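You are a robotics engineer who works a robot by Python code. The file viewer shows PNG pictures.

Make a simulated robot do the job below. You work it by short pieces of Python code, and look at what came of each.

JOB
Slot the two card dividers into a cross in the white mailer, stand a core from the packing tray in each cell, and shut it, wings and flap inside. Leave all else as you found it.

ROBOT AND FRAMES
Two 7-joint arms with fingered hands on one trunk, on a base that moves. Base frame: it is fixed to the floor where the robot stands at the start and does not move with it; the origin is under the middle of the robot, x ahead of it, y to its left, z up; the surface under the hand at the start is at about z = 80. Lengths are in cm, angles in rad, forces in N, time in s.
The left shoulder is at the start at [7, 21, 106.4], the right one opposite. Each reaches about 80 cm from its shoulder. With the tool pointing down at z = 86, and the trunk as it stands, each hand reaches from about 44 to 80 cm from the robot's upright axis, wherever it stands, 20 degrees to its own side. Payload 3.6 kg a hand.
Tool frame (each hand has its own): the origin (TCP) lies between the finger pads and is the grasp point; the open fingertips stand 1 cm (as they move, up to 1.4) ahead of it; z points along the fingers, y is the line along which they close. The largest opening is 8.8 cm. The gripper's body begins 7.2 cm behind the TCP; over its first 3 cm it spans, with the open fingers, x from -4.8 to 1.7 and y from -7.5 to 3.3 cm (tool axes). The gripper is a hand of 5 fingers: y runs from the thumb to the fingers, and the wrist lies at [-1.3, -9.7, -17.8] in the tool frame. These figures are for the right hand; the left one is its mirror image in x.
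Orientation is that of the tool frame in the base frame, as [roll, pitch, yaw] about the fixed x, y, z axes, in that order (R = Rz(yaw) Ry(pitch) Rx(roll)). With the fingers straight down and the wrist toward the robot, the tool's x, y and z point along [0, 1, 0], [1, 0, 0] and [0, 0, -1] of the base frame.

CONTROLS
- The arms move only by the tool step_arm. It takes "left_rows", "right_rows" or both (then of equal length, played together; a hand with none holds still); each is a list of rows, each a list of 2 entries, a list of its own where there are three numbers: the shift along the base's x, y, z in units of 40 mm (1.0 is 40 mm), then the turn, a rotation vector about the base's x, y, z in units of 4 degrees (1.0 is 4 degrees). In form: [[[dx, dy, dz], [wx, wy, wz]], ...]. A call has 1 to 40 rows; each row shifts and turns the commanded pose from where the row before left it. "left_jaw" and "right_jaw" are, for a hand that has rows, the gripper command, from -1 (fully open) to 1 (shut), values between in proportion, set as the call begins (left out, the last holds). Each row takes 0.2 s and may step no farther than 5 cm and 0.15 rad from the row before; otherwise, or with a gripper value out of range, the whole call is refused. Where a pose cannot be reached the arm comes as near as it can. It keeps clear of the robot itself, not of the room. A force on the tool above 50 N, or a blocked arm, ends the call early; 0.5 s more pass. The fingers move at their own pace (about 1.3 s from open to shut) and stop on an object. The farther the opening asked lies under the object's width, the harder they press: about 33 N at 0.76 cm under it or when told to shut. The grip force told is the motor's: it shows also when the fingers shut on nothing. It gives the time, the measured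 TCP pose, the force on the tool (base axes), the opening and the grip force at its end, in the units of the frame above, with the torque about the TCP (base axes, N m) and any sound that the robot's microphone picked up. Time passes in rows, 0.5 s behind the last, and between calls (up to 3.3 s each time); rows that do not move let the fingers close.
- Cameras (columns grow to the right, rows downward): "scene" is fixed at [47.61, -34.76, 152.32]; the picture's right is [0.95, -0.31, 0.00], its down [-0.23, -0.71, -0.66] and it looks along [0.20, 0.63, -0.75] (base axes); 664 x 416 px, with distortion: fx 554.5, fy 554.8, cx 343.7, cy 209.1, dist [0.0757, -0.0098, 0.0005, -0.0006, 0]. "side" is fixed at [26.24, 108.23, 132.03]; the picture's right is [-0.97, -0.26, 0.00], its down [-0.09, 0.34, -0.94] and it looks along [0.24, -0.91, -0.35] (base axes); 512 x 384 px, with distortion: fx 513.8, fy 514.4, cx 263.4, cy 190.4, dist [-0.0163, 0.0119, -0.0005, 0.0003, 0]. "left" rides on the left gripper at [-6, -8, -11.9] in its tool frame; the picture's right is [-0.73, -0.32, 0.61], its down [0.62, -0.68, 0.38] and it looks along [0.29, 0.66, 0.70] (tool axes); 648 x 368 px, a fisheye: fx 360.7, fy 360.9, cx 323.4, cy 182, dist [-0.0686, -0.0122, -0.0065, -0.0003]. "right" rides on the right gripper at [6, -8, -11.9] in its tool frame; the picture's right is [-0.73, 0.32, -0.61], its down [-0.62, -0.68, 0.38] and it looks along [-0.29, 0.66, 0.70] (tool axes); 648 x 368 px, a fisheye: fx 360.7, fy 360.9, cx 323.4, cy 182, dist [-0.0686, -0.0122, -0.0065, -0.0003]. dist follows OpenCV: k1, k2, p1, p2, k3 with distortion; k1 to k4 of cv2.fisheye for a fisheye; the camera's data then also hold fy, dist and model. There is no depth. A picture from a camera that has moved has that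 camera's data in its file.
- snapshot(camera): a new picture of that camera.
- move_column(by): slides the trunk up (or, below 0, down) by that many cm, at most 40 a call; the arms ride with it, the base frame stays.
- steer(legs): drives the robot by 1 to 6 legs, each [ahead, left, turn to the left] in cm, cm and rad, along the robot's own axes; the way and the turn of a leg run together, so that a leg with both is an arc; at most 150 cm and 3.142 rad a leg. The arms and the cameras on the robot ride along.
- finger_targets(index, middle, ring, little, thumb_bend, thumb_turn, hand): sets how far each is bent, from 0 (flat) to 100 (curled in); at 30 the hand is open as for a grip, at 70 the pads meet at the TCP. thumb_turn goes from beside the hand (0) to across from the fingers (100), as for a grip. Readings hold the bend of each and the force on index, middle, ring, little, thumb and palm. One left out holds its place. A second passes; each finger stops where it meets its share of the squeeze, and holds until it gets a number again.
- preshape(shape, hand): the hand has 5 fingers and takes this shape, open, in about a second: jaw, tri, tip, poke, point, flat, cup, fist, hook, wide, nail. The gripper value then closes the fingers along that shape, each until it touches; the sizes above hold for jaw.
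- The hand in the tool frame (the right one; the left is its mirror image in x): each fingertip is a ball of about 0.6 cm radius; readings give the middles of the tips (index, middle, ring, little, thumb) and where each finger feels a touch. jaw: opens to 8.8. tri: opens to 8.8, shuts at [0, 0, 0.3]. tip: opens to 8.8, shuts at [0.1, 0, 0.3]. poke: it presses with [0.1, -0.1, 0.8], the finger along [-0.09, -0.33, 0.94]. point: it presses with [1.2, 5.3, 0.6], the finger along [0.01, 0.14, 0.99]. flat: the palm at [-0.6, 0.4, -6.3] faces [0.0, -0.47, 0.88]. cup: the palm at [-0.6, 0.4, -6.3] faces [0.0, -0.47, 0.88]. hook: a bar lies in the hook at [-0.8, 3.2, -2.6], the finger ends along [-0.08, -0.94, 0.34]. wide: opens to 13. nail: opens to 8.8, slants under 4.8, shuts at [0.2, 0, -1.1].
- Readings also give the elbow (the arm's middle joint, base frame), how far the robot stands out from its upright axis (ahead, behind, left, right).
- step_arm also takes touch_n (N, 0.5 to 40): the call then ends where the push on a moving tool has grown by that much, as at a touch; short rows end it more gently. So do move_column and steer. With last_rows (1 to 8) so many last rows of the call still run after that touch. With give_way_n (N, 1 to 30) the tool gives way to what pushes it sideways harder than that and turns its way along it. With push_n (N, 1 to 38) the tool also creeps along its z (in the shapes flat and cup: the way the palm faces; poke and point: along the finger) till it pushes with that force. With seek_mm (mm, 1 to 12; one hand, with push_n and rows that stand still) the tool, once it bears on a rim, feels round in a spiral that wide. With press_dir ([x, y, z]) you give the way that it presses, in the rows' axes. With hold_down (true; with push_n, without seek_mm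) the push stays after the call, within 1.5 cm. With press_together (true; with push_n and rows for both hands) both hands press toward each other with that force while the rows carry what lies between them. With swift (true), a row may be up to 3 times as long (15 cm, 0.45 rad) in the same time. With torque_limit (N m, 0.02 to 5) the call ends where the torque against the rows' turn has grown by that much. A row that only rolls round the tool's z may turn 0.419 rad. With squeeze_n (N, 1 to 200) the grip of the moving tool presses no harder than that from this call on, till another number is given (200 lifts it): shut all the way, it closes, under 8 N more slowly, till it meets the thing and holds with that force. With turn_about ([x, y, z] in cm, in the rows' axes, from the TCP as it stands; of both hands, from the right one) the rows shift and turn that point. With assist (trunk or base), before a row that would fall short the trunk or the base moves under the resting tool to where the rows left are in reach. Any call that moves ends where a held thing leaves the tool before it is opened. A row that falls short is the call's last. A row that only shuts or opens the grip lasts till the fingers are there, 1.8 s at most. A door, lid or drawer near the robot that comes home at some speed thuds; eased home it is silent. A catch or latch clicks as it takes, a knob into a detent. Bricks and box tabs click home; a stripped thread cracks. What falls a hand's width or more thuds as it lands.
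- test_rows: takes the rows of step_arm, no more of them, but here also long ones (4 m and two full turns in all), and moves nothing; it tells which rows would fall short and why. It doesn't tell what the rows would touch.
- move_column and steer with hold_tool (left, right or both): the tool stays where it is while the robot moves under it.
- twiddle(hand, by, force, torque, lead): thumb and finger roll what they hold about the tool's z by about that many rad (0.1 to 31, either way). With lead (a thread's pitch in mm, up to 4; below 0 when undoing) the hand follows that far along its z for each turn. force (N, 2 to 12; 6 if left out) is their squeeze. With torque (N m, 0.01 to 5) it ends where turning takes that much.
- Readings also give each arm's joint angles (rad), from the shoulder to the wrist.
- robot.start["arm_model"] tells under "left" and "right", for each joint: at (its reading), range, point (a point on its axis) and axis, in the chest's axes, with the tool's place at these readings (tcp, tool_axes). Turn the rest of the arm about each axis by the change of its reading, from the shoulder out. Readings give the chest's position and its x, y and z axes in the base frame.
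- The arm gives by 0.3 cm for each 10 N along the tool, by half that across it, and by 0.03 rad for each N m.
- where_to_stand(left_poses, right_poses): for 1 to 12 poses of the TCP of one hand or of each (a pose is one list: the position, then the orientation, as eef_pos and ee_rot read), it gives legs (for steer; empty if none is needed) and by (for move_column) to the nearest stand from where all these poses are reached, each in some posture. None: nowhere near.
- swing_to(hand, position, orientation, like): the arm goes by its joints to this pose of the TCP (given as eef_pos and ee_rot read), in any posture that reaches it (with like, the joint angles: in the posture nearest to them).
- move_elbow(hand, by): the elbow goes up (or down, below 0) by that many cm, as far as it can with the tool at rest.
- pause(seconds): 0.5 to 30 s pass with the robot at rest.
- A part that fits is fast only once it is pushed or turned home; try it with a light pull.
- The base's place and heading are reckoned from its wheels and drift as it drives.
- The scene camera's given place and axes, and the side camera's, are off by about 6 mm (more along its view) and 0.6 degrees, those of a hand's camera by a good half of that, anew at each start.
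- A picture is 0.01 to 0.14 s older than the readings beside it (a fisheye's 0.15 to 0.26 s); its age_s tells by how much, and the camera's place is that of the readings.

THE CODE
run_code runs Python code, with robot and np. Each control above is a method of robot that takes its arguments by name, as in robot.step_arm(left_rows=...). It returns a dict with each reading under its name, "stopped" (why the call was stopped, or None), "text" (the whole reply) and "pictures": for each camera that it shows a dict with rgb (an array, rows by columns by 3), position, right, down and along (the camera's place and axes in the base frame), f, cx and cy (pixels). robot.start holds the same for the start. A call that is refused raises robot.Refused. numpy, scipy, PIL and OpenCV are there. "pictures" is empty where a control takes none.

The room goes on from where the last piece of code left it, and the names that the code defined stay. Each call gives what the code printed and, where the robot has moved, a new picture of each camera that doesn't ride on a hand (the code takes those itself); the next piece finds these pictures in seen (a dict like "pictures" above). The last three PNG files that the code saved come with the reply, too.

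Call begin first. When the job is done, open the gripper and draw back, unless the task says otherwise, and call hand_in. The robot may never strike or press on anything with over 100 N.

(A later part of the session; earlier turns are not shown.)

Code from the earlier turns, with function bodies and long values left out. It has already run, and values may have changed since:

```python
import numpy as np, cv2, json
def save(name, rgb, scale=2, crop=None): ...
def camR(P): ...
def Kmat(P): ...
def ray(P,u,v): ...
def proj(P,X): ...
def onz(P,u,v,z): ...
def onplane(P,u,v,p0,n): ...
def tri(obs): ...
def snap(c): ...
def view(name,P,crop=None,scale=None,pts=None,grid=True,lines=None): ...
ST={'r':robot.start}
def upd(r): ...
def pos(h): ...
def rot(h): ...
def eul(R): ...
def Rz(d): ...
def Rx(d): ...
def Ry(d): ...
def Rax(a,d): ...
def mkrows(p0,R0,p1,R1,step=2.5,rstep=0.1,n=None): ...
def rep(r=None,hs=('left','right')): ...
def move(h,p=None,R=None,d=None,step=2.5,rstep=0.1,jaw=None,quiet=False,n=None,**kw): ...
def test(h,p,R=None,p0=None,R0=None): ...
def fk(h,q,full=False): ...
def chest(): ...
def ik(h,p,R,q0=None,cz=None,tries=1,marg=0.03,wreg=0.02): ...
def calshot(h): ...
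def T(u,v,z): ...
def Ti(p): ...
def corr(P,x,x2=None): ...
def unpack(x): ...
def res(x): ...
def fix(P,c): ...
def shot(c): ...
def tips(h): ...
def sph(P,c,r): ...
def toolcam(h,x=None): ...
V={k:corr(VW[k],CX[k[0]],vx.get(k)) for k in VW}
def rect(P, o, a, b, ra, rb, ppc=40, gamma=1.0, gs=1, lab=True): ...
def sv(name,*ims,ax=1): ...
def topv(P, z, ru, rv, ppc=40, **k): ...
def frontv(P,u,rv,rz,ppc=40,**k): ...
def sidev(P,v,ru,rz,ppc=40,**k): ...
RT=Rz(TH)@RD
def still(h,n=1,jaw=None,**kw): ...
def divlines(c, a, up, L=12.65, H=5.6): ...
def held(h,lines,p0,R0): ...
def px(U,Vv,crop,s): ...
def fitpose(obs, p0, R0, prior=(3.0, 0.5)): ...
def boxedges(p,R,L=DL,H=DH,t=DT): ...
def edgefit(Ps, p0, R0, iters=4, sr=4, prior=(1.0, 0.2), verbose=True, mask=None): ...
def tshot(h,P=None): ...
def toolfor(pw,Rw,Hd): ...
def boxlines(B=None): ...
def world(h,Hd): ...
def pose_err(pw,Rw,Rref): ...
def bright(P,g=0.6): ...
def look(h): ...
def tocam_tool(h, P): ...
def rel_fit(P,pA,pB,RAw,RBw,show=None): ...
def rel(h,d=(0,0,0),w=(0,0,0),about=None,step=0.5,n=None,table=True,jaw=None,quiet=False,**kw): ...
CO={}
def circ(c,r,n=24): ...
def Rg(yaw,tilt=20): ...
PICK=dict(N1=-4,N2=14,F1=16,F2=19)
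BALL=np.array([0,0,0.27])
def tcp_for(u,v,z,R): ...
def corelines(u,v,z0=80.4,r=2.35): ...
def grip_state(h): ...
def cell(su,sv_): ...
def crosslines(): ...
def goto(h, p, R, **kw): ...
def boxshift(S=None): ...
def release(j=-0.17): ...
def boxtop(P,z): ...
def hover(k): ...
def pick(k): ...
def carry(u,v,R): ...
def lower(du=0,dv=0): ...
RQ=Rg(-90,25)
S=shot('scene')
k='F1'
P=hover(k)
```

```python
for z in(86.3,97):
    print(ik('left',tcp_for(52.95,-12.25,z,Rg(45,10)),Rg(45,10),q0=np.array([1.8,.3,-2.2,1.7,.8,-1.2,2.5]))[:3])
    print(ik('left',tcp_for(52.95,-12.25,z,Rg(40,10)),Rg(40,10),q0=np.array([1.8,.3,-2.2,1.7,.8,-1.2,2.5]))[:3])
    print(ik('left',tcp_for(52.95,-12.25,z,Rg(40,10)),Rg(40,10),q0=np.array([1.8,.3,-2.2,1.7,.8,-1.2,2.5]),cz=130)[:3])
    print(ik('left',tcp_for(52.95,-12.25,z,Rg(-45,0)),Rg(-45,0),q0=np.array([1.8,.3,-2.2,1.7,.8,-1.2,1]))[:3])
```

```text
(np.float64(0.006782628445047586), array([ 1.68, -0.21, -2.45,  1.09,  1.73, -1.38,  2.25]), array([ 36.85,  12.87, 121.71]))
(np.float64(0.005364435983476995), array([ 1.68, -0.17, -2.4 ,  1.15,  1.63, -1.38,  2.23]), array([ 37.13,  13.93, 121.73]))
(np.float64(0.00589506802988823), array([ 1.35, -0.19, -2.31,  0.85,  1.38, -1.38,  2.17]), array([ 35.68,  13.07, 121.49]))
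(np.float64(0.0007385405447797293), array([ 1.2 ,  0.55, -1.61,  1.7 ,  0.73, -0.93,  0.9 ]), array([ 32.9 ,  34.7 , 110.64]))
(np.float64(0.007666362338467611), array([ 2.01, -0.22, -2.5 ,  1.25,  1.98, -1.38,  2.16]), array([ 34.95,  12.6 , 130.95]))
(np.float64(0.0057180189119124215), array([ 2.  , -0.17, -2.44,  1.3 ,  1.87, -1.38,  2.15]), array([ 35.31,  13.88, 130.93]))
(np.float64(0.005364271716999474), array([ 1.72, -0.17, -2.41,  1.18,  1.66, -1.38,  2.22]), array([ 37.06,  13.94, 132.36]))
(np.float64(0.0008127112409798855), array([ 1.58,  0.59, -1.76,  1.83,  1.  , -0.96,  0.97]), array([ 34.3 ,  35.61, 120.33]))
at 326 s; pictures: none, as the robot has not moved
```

```python
def pick(k,tilt,zb=86.3):
    R=Rg(PICK[k],tilt)
    move('left',tcp_for(CO[k][0],CO[k][1],90,R),R,step=1,quiet=True)
    move('left',tcp_for(CO[k][0],CO[k][1],87.3,R),R,step=1,touch_n=3,quiet=True)
    move('left',tcp_for(CO[k][0],CO[k][1],zb,R),R,step=0.3,touch_n=2.5,quiet=True)
    print('ball',Ti(pos('left')+rot('left')@BALL)); still('left',3); grip_state('left')
    still('left',1,-0.22,squeeze_n=9)
    still('left',5,0.3,squeeze_n=9); grip_state('left')
    rel('left',(0,0,1.5),step=0.5)
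    still('left',3); grip_state('left')
    f=ST['r']['left_finger forces']; return f[0]>5 and f[4]>5 and 3.8<ST['r']['left_opening']<4.6
def carry(u,v,yaw,tilt):
    p=Ti(pos('left')); R=Rg(yaw,tilt); Rm=Rg(-20,tilt)
    move('left',T(p[0],p[1],97.5),rot('left'),step=1.5,quiet=True)
    move('left',tcp_for(64,27,98.5,Rg(0,tilt)),Rg(0,tilt),step=1.8,rstep=0.06,quiet=True)
    move('left',tcp_for(54,16,98.5,Rm),Rm,step=1.8,rstep=0.06,quiet=True)
    move('left',tcp_for(u,v,97,R),R,step=1.8,rstep=0.06,quiet=True)
    move('left',tcp_for(u,v,92.6,R),R,step=0.8,touch_n=2.5,quiet=True)
    P=look('left'); grip_state('left'); print('ball',Ti(pos('left')+rot('left')@BALL),'by cam',Ti(P['raw']['position']-rot('left')@(np.array([-6,-8,-11.9])-BALL)))
    view('a.png',bright(P,.8),(200,60,600,368),lines=circ(T(u,v,80.25),2.35)+circ(T(u,v,85.8),2.5),grid=False)
    view('b.png',bright(shot('side'),.8),(190,130,320,240),grid=False)
CO['F1'][:2]=(75.87,29.52)
if pick('F1',5,86.35): carry(52.85,-12.25,-45,5)
```

```text
ball [75.78 29.65 86.28]
open 6.49 gf 0.0 ff [0.1, 0.0, 0.0, 0.1, 0.1, 0.0] tips [[0.02, 3.78, 0.27], [-0.05, -3.97, 0.18]] touch None meanF [0.03, 0.29, 0.13]
open 4.17 gf 9.1 ff [7.8, 0.1, 0.1, 0.0, 7.9, 0.0] tips [[-0.07, 2.64, 0.36], [-0.01, -2.71, 0.19]] touch [[-0.07, 2.44, 0.28], None, None, None, [0.03, -2.28, 0.29]] meanF [0.0, 0.16, -0.08]
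rel left [75.88 29.59 88.14] F [-0.1   0.03 -0.4 ] stop: None []
open 4.17 gf 8.9 ff [7.9, 0.0, 0.0, 0.0, 8.0, 0.1] tips [[-0.07, 2.64, 0.36], [-0.01, -2.71, 0.19]] touch [[-0.08, 2.48, 0.25], None, None, None, [-0.02, -2.32, 0.23]] meanF [-0.24, 0.12, 0.06]
open 4.15 gf 9.3 ff [8.0, 0.0, 0.0, 0.0, 8.0, 0.1] tips [[-0.07, 2.64, 0.36], [-0.05, -2.71, 0.23]] touch [[-0.02, 2.38, 0.26], None, None, None, [0.0, -2.27, 0.24]] meanF [-0.16, 0.04, -0.36]
ball [ 52.85 -12.4   92.57] by cam [ 52.8  -12.54  92.45]
at 349 s; pictures: scene, side, a.png, b.png
```

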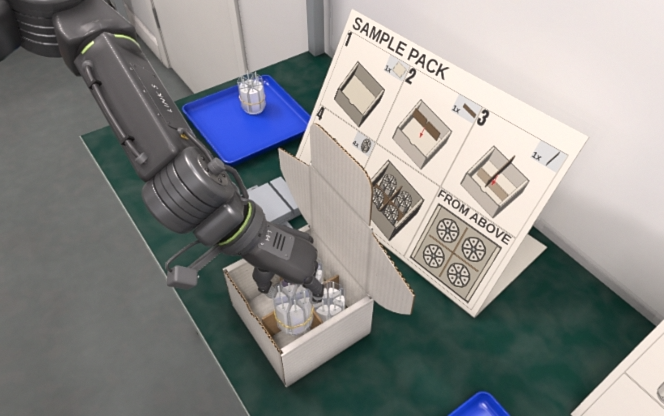

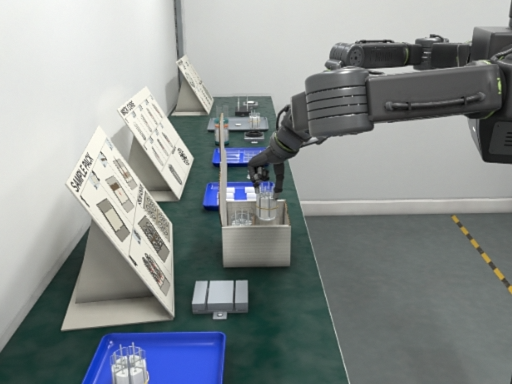

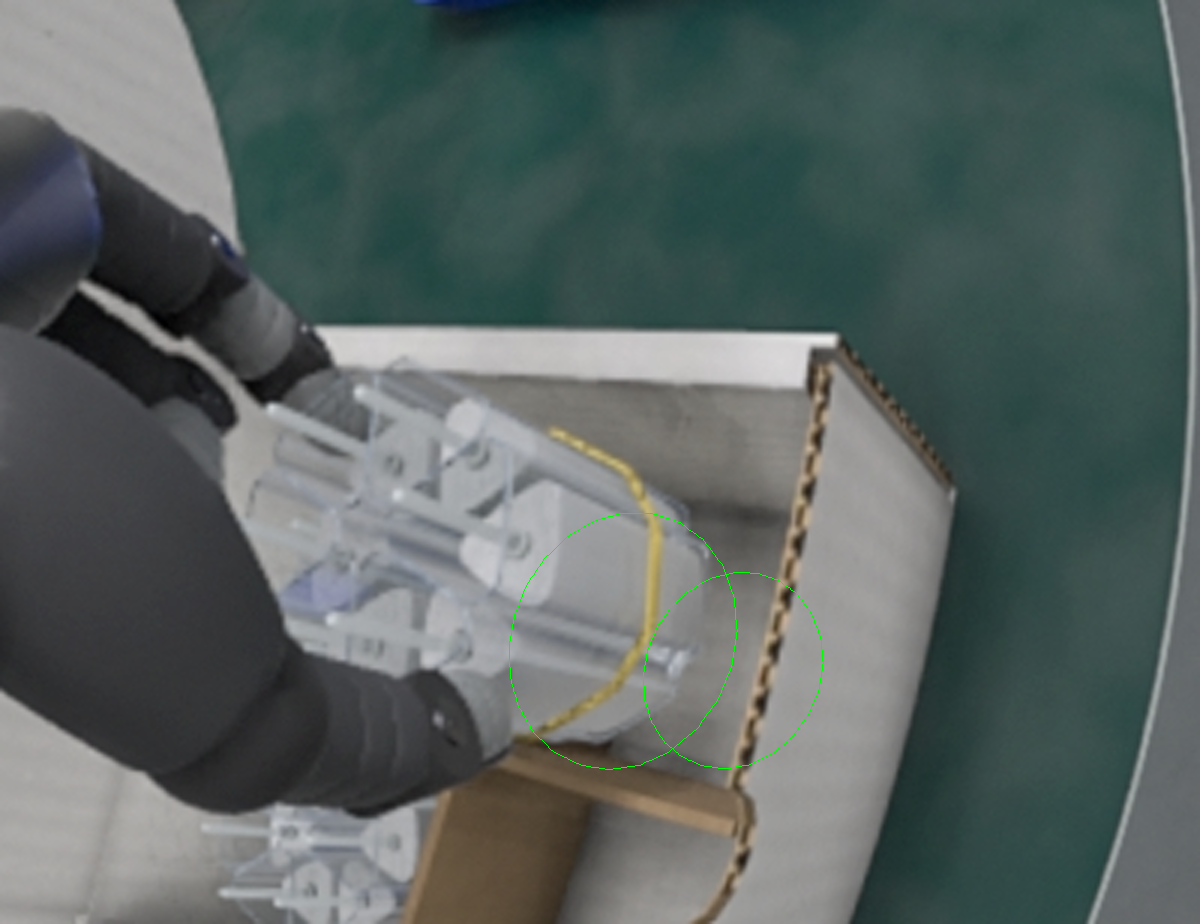

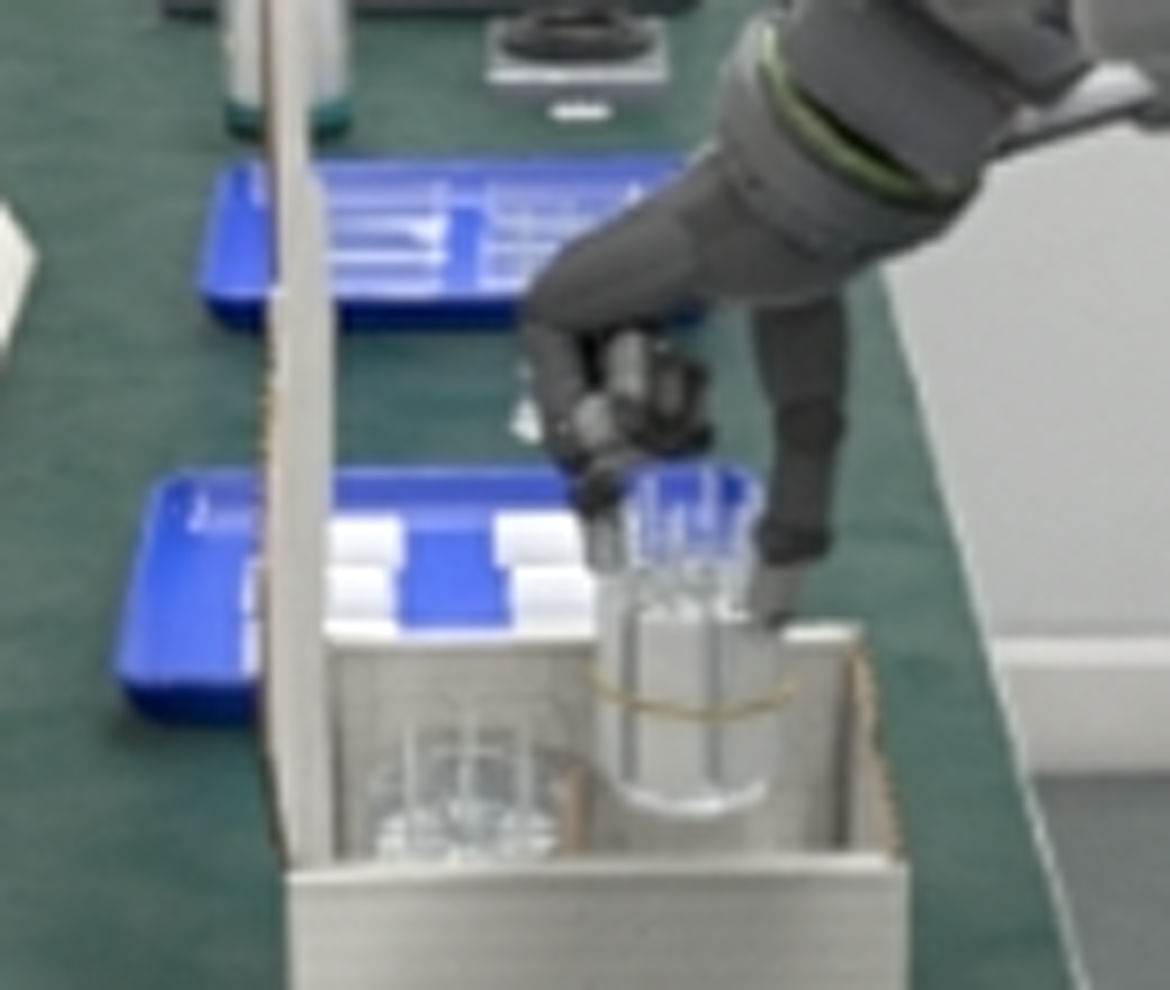

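```python
def release(j=-0.1):
    still('left',2,0.3,squeeze_n=3)
    rel('left',(0,0,0.15),n=1,quiet=True)
    still('left',3,j); grip_state('left')
    rel('left',(0,0,2.8),step=0.4,touch_n=3,quiet=True)
    rel('left',(0,0,7),step=1.2,quiet=True)
if lower(0.0,0.03):
    release(-0.1)
    move('left',T(52,-1,97),Rz(-25)@RT,quiet=True); P=look('left'); boxshift()
    sv('b.png',boxtop(P,85.8),boxtop(P,89.15))
    k='F2'; P=hover(k)
```

```text
rel left [ 52.83 -12.71  87.  ] F [ 0.4   0.29 -0.3 ] stop: None []
open 4.15 gf 9.2 ff [7.9, 0.1, 0.0, 0.0, 7.9, 0.0] tips [[-0.07, 2.64, 0.36], [-0.05, -2.71, 0.23]] touch [[0.02, 2.41, 0.34], None, None, None, [0.01, -2.23, 0.25]] meanF [0.15, -0.03, -0.41]
rel left [ 52.82 -12.48  86.5 ] F [-0.56 -0.46  0.9 ] stop: stopped in row 7 (left hand): the force on the tool changed by as much as was asked; the commanded pose now lies on the row's line, as far along as the tool got []
open 4.15 gf 9.2 ff [8.1, 0.1, 0.0, 0.0, 8.0, 0.0] tips [[-0.07, 2.64, 0.36], [-0.05, -2.71, 0.23]] touch [[-0.06, 2.39, 0.32], None, None, None, [-0.12, -2.29, 0.25]] meanF [-0.34, 0.1, 0.64]
[ 52.84 -12.44  86.24]
open 4.82 gf 0.0 ff [0.1, 0.0, 0.1, 0.0, 0.1, 0.0] tips [[-0.03, 3.0, 0.38], [0.04, -3.09, 0.19]] touch None meanF [0.13, -0.08, -0.16]
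box shift [('FRb', 1.0, array([ 0.01, -0.05])), ('BRb', 1.0, array([-0.02, -0.08])), ('FLb', 0.99, array([ 0.03, -0.02]))]
ball [73.8  37.07 89.75] by cam [73.86 36.95 89.64]
at 373 s; pictures: scene, side, b.png, a.png, c.png
```

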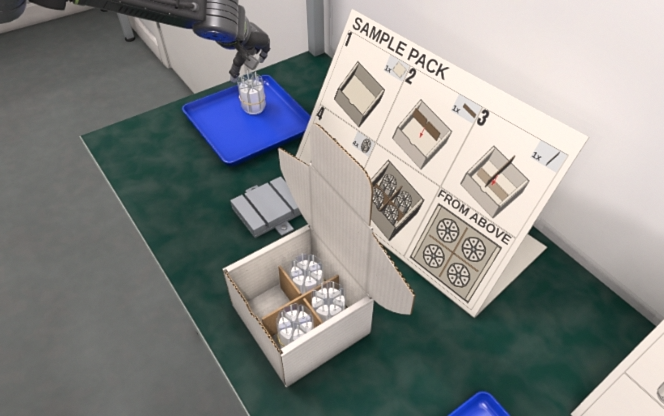

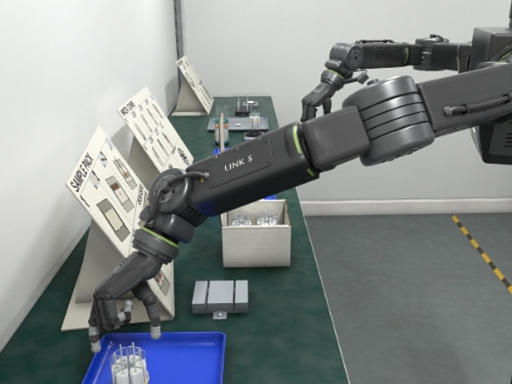

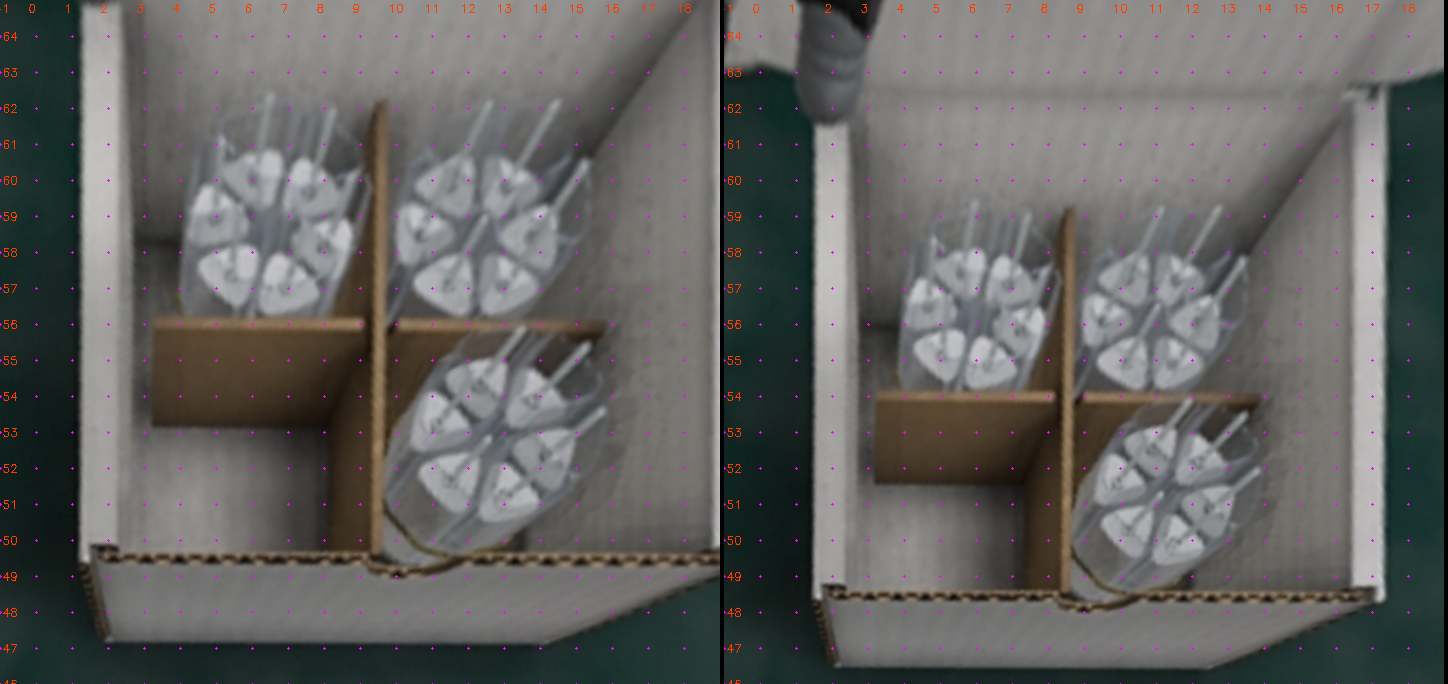

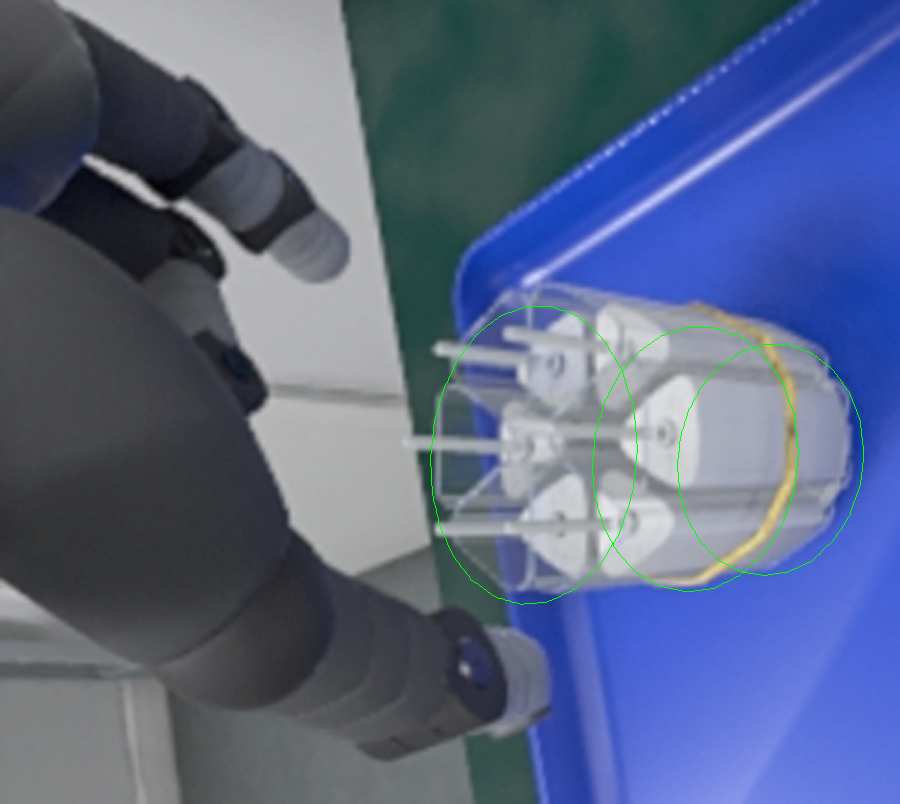

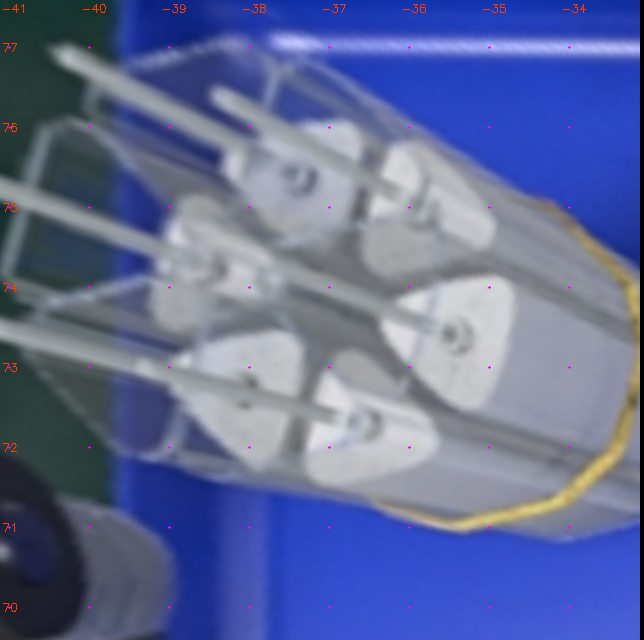

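```python
CO['F2'][:2]=(73.86,37.0); PICK['F2']=16
if pick('F2',10,86.35): carry(52.9,-6.4,-45,10)
```

```text
ball [73.71 37.11 86.48]
open 6.57 gf 0.0 ff [0.0, 0.0, 0.0, 0.0, 0.1, 0.0] tips [[0.06, 3.88, 0.38], [-0.06, -4.01, 0.17]] touch None meanF [0.08, 0.17, 0.05]
open 4.13 gf 9.7 ff [8.5, 0.1, 0.1, 0.0, 8.5, 0.0] tips [[-0.05, 2.58, 0.28], [0.0, -2.82, 0.18]] touch [[-0.05, 2.3, 0.26], None, None, None, [0.01, -2.46, 0.18]] meanF [0.09, 0.04, 0.13]
rel left [73.69 36.94 88.25] F [ 0.04 -0.22 -0.6 ] stop: None []
open 4.12 gf 9.1 ff [8.6, 0.0, 0.0, 0.0, 8.6, 0.0] tips [[-0.05, 2.58, 0.28], [-0.07, -2.88, 0.29]] touch [[-0.14, 2.3, 0.31], None, None, None, [-0.09, -2.44, 0.26]] meanF [-0.01, -0.21, -0.18]
open 4.04 gf 9.1 ff [8.6, 0.0, 0.0, 0.0, 8.7, 0.0] tips [[0.13, 2.72, 0.26], [-0.05, -2.66, 0.22]] touch [[0.11, 2.41, 0.28], None, None, None, [-0.06, -2.28, 0.21]] meanF [-0.22, 0.2, -0.31]
ball [52.83 -6.35 92.48] by cam [52.87 -6.31 92.53]
at 395 s; pictures: scene, side, a.png, b.png
```

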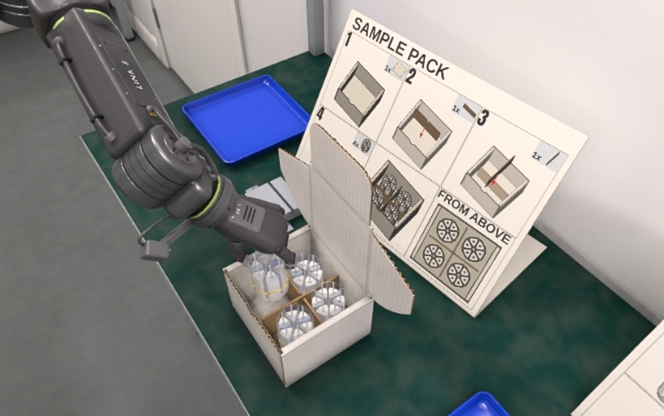

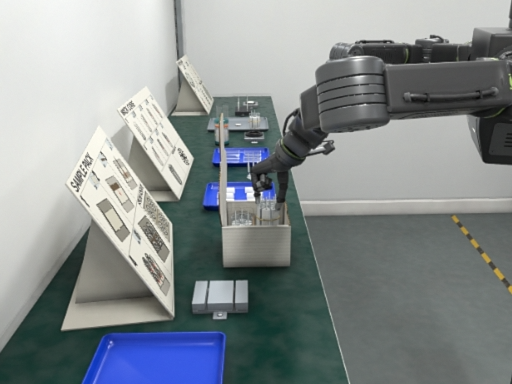

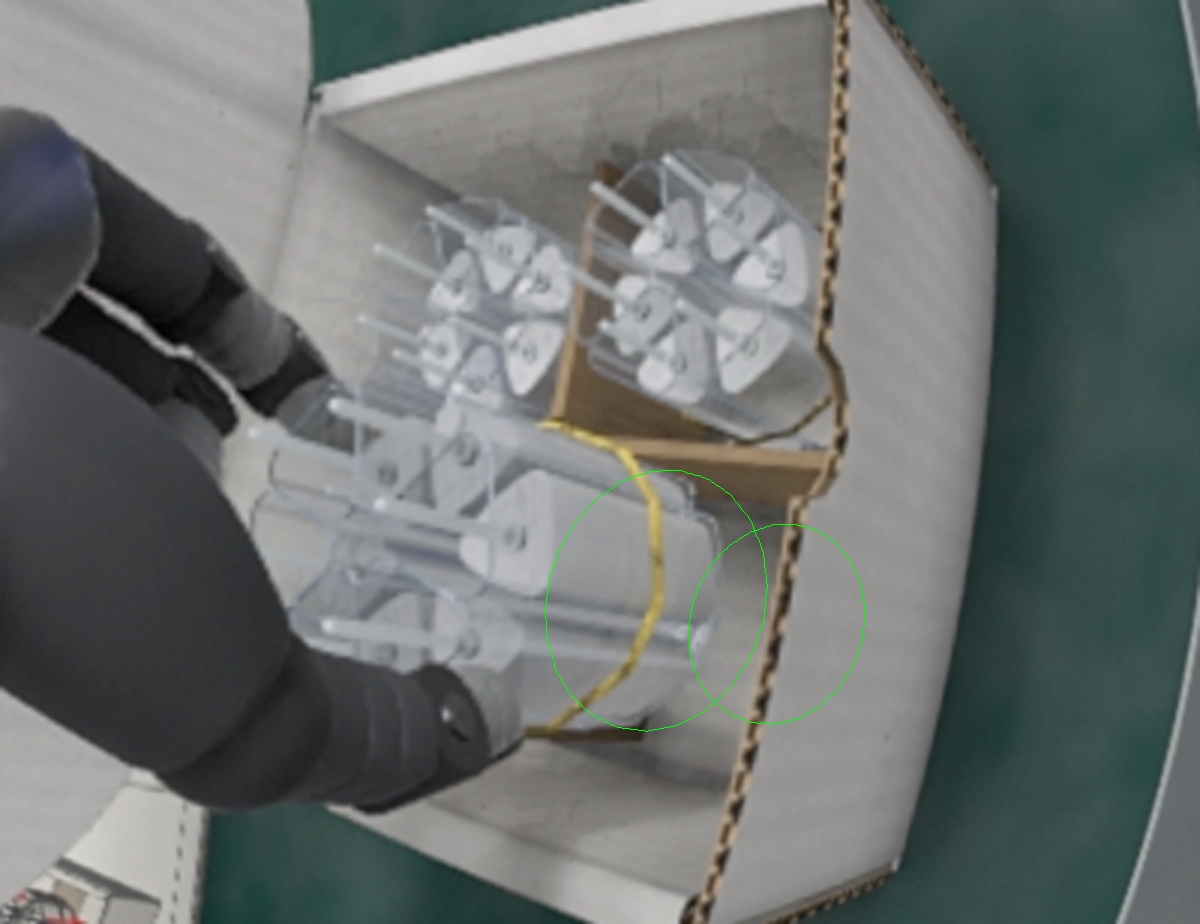

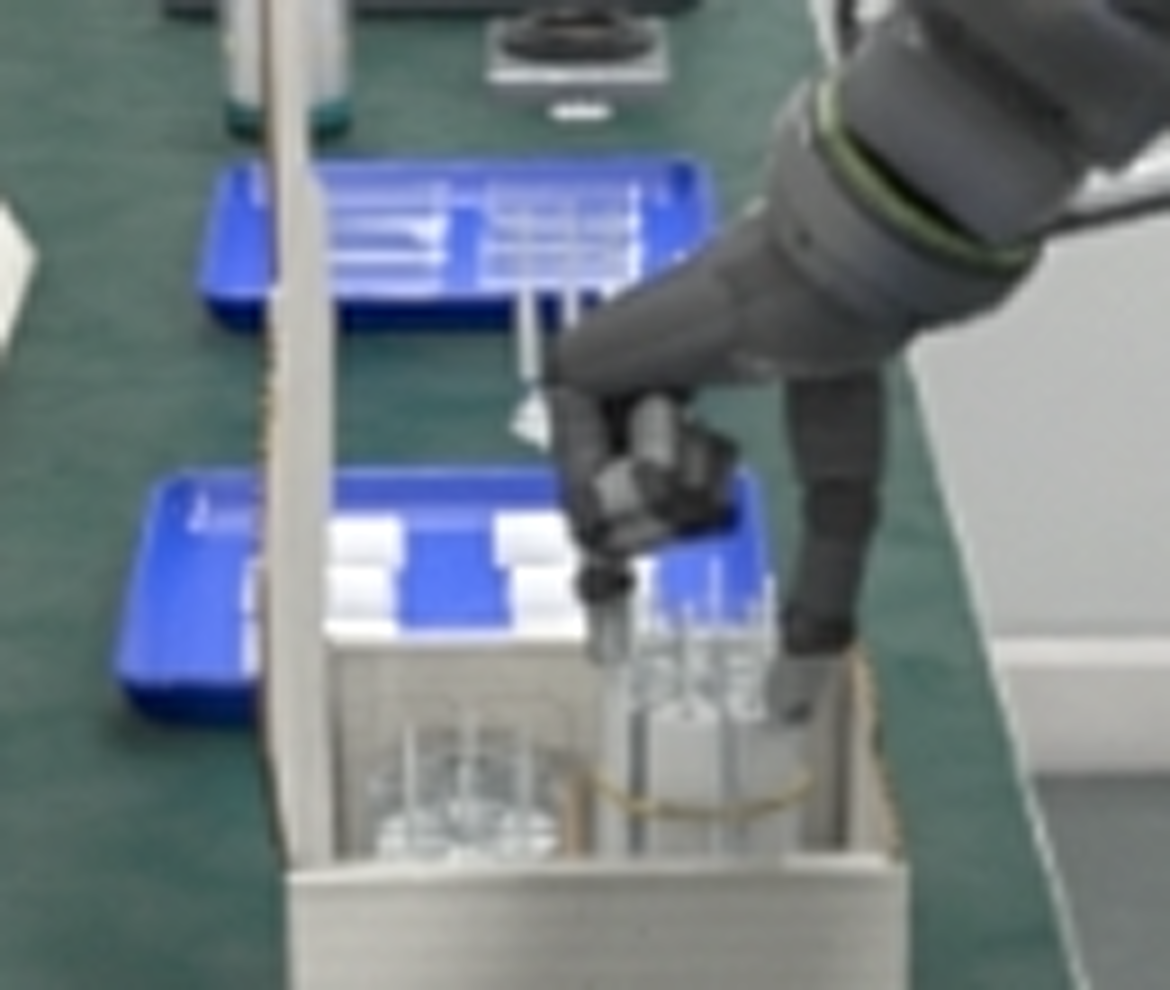

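```python
if lower(0.05,-0.05):
    release(-0.1)
    move('left',T(52,-1,97),Rz(-25)@RT,quiet=True); P=look('left'); boxshift()
    sv('b.png',boxtop(P,85.8),boxtop(P,89.15))
    move('left',T(50,14,100),Rz(-35)@RT,quiet=True)
    S=shot('scene'); view('c.png',S,(210,110,430,400),grid=False)
```

```text
rel left [52.84 -6.47 87.04] F [-0.16  0.15 -0.5 ] stop: None []
open 3.93 gf 9.1 ff [8.6, 0.0, 0.0, 0.0, 8.5, 0.1] tips [[0.08, 2.57, 0.43], [-0.27, -2.85, 0.28]] touch [[0.05, 2.25, 0.42], None, None, None, [-0.2, -2.35, 0.29]] meanF [-0.08, -0.18, -0.23]
rel left [52.74 -6.62 86.6 ] F [-0.02  0.63  0.9 ] stop: stopped in row 7 (left hand): the force on the tool changed by as much as was asked; the commanded pose now lies on the row's line, as far along as the tool got []
open 3.94 gf 8.8 ff [8.9, 0.0, 0.0, 0.1, 8.8, 0.0] tips [[-0.06, 2.81, 0.47], [-0.05, -2.74, 0.23]] touch [[-0.06, 2.29, 0.43], None, None, None, [0.1, -2.23, 0.24]] meanF [0.11, 0.38, 0.29]
[52.77 -6.57 86.34]
open 4.85 gf 0.0 ff [0.0, 0.0, 0.1, 0.0, 0.0, 0.1] tips [[-0.07, 3.01, 0.44], [0.03, -3.11, 0.16]] touch None meanF [0.14, 0.08, -0.21]
box shift [('FRb', 1.0, array([ 0.01, -0.05])), ('BRb', 1.0, array([-0.02, -0.08])), ('FLb', 1.0, array([ 0.01, -0.06]))]
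at 413 s; pictures: scene, side, a.png, b.png, c.png
```

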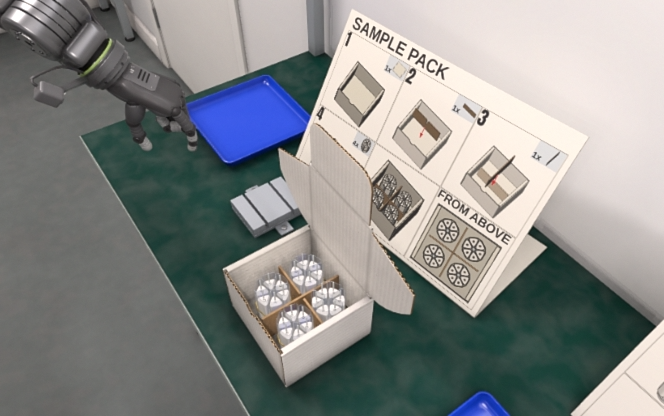

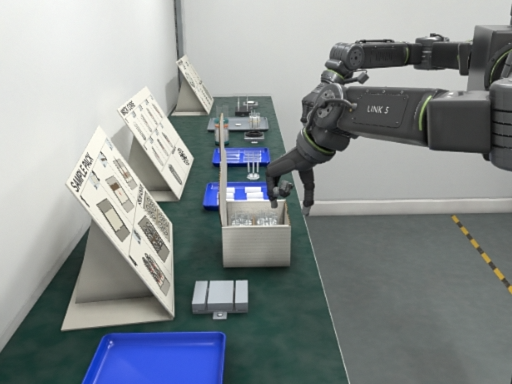

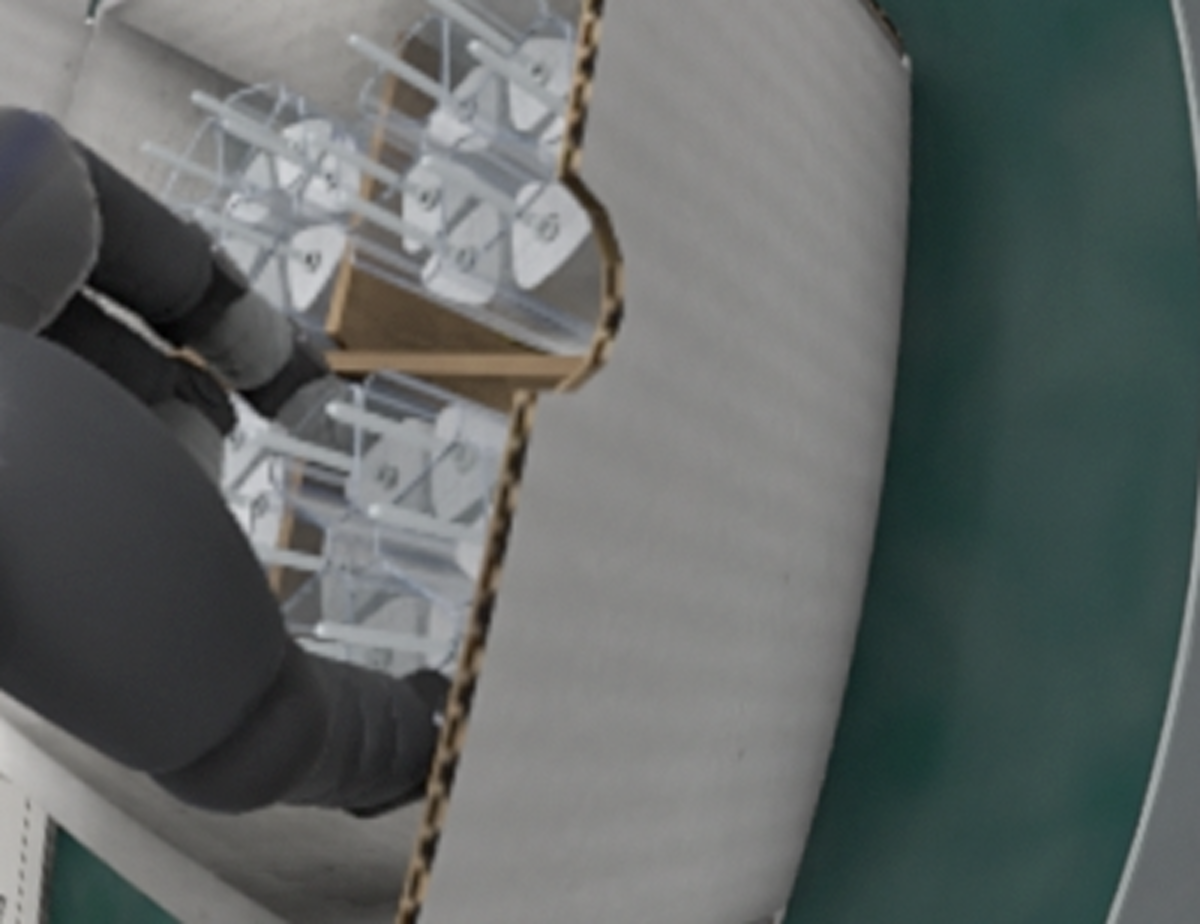

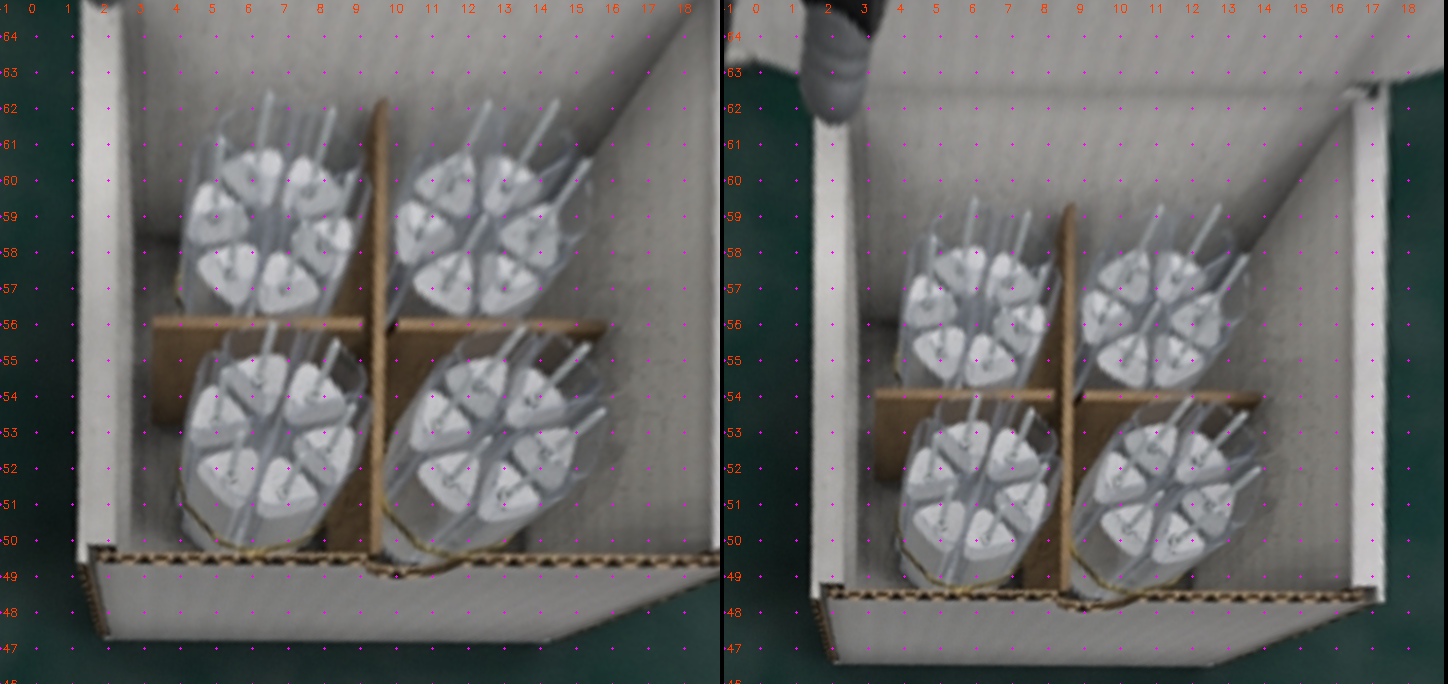

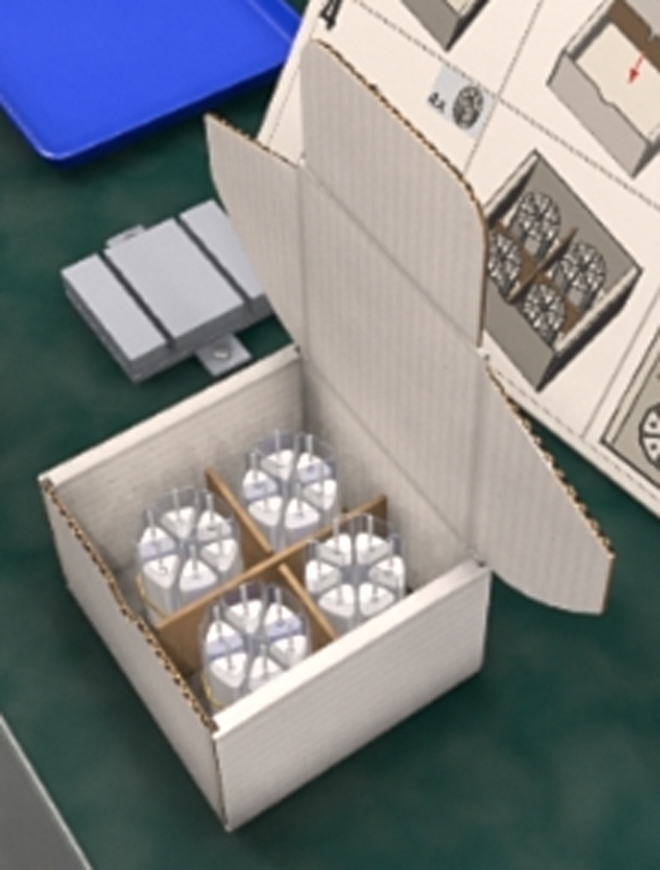

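```python
h2=lambda a,b:((a+.5)/2-.5,(b+.5)/2-.5)
print('lid TR',*[Ti(x) if i==0 else x for i,x in enumerate(tri([(V['S1'],370,226),(V['R3'],*h2(1003,247))]))])
print('lid TL',*[Ti(x) if i==0 else x for i,x in enumerate(tri([(V['S1'],309,163.5),(V['R3'],*h2(920,50))]))])
print('RW top',*[Ti(x) if i==0 else x for i,x in enumerate(tri([(V['S1'],413,294),(V['R1'],*h2(482,209)),(V['R0'],*h2(650,22))]))])
print('RW bot',*[Ti(x) if i==0 else x for i,x in enumerate(tri([(V['S1'],410,313),(V['R1'],*h2(452,249)),(V['R0'],*h2(592,88))]))])
print('LW top',*[Ti(x) if i==0 else x for i,x in enumerate(tri([(V['S1'],277.5,148),(V['R3'],*h2(835,2)),(V['L1'],*h2(833,203))]))])
sv('a.png',frontv(bright(V['R3'],1.5),62.2,(-27,9),(85,114),32))
sv('b.png',frontv(bright(V['L3'],1.2),62.2,(-27,9),(85,114),32))
sv('c.png',frontv(bright(V['R1'],1.2),62.2,(-27,9),(85,114),32))
```

```text
lid TR [ 62.4  -15.6  102.55] [0.06 0.06]
lid TL [ 62.29  -2.75 102.6 ] [0.01 0.01]
RW top [ 62.11 -24.15  99.19] [0.05 0.08 0.08]
RW bot [ 62.12 -24.27  95.16] [0.09 0.15 0.16]
LW top [62.23  5.49 99.08] [0.05 0.16 0.12]
at 413 s; pictures: a.png, b.png, c.png
```

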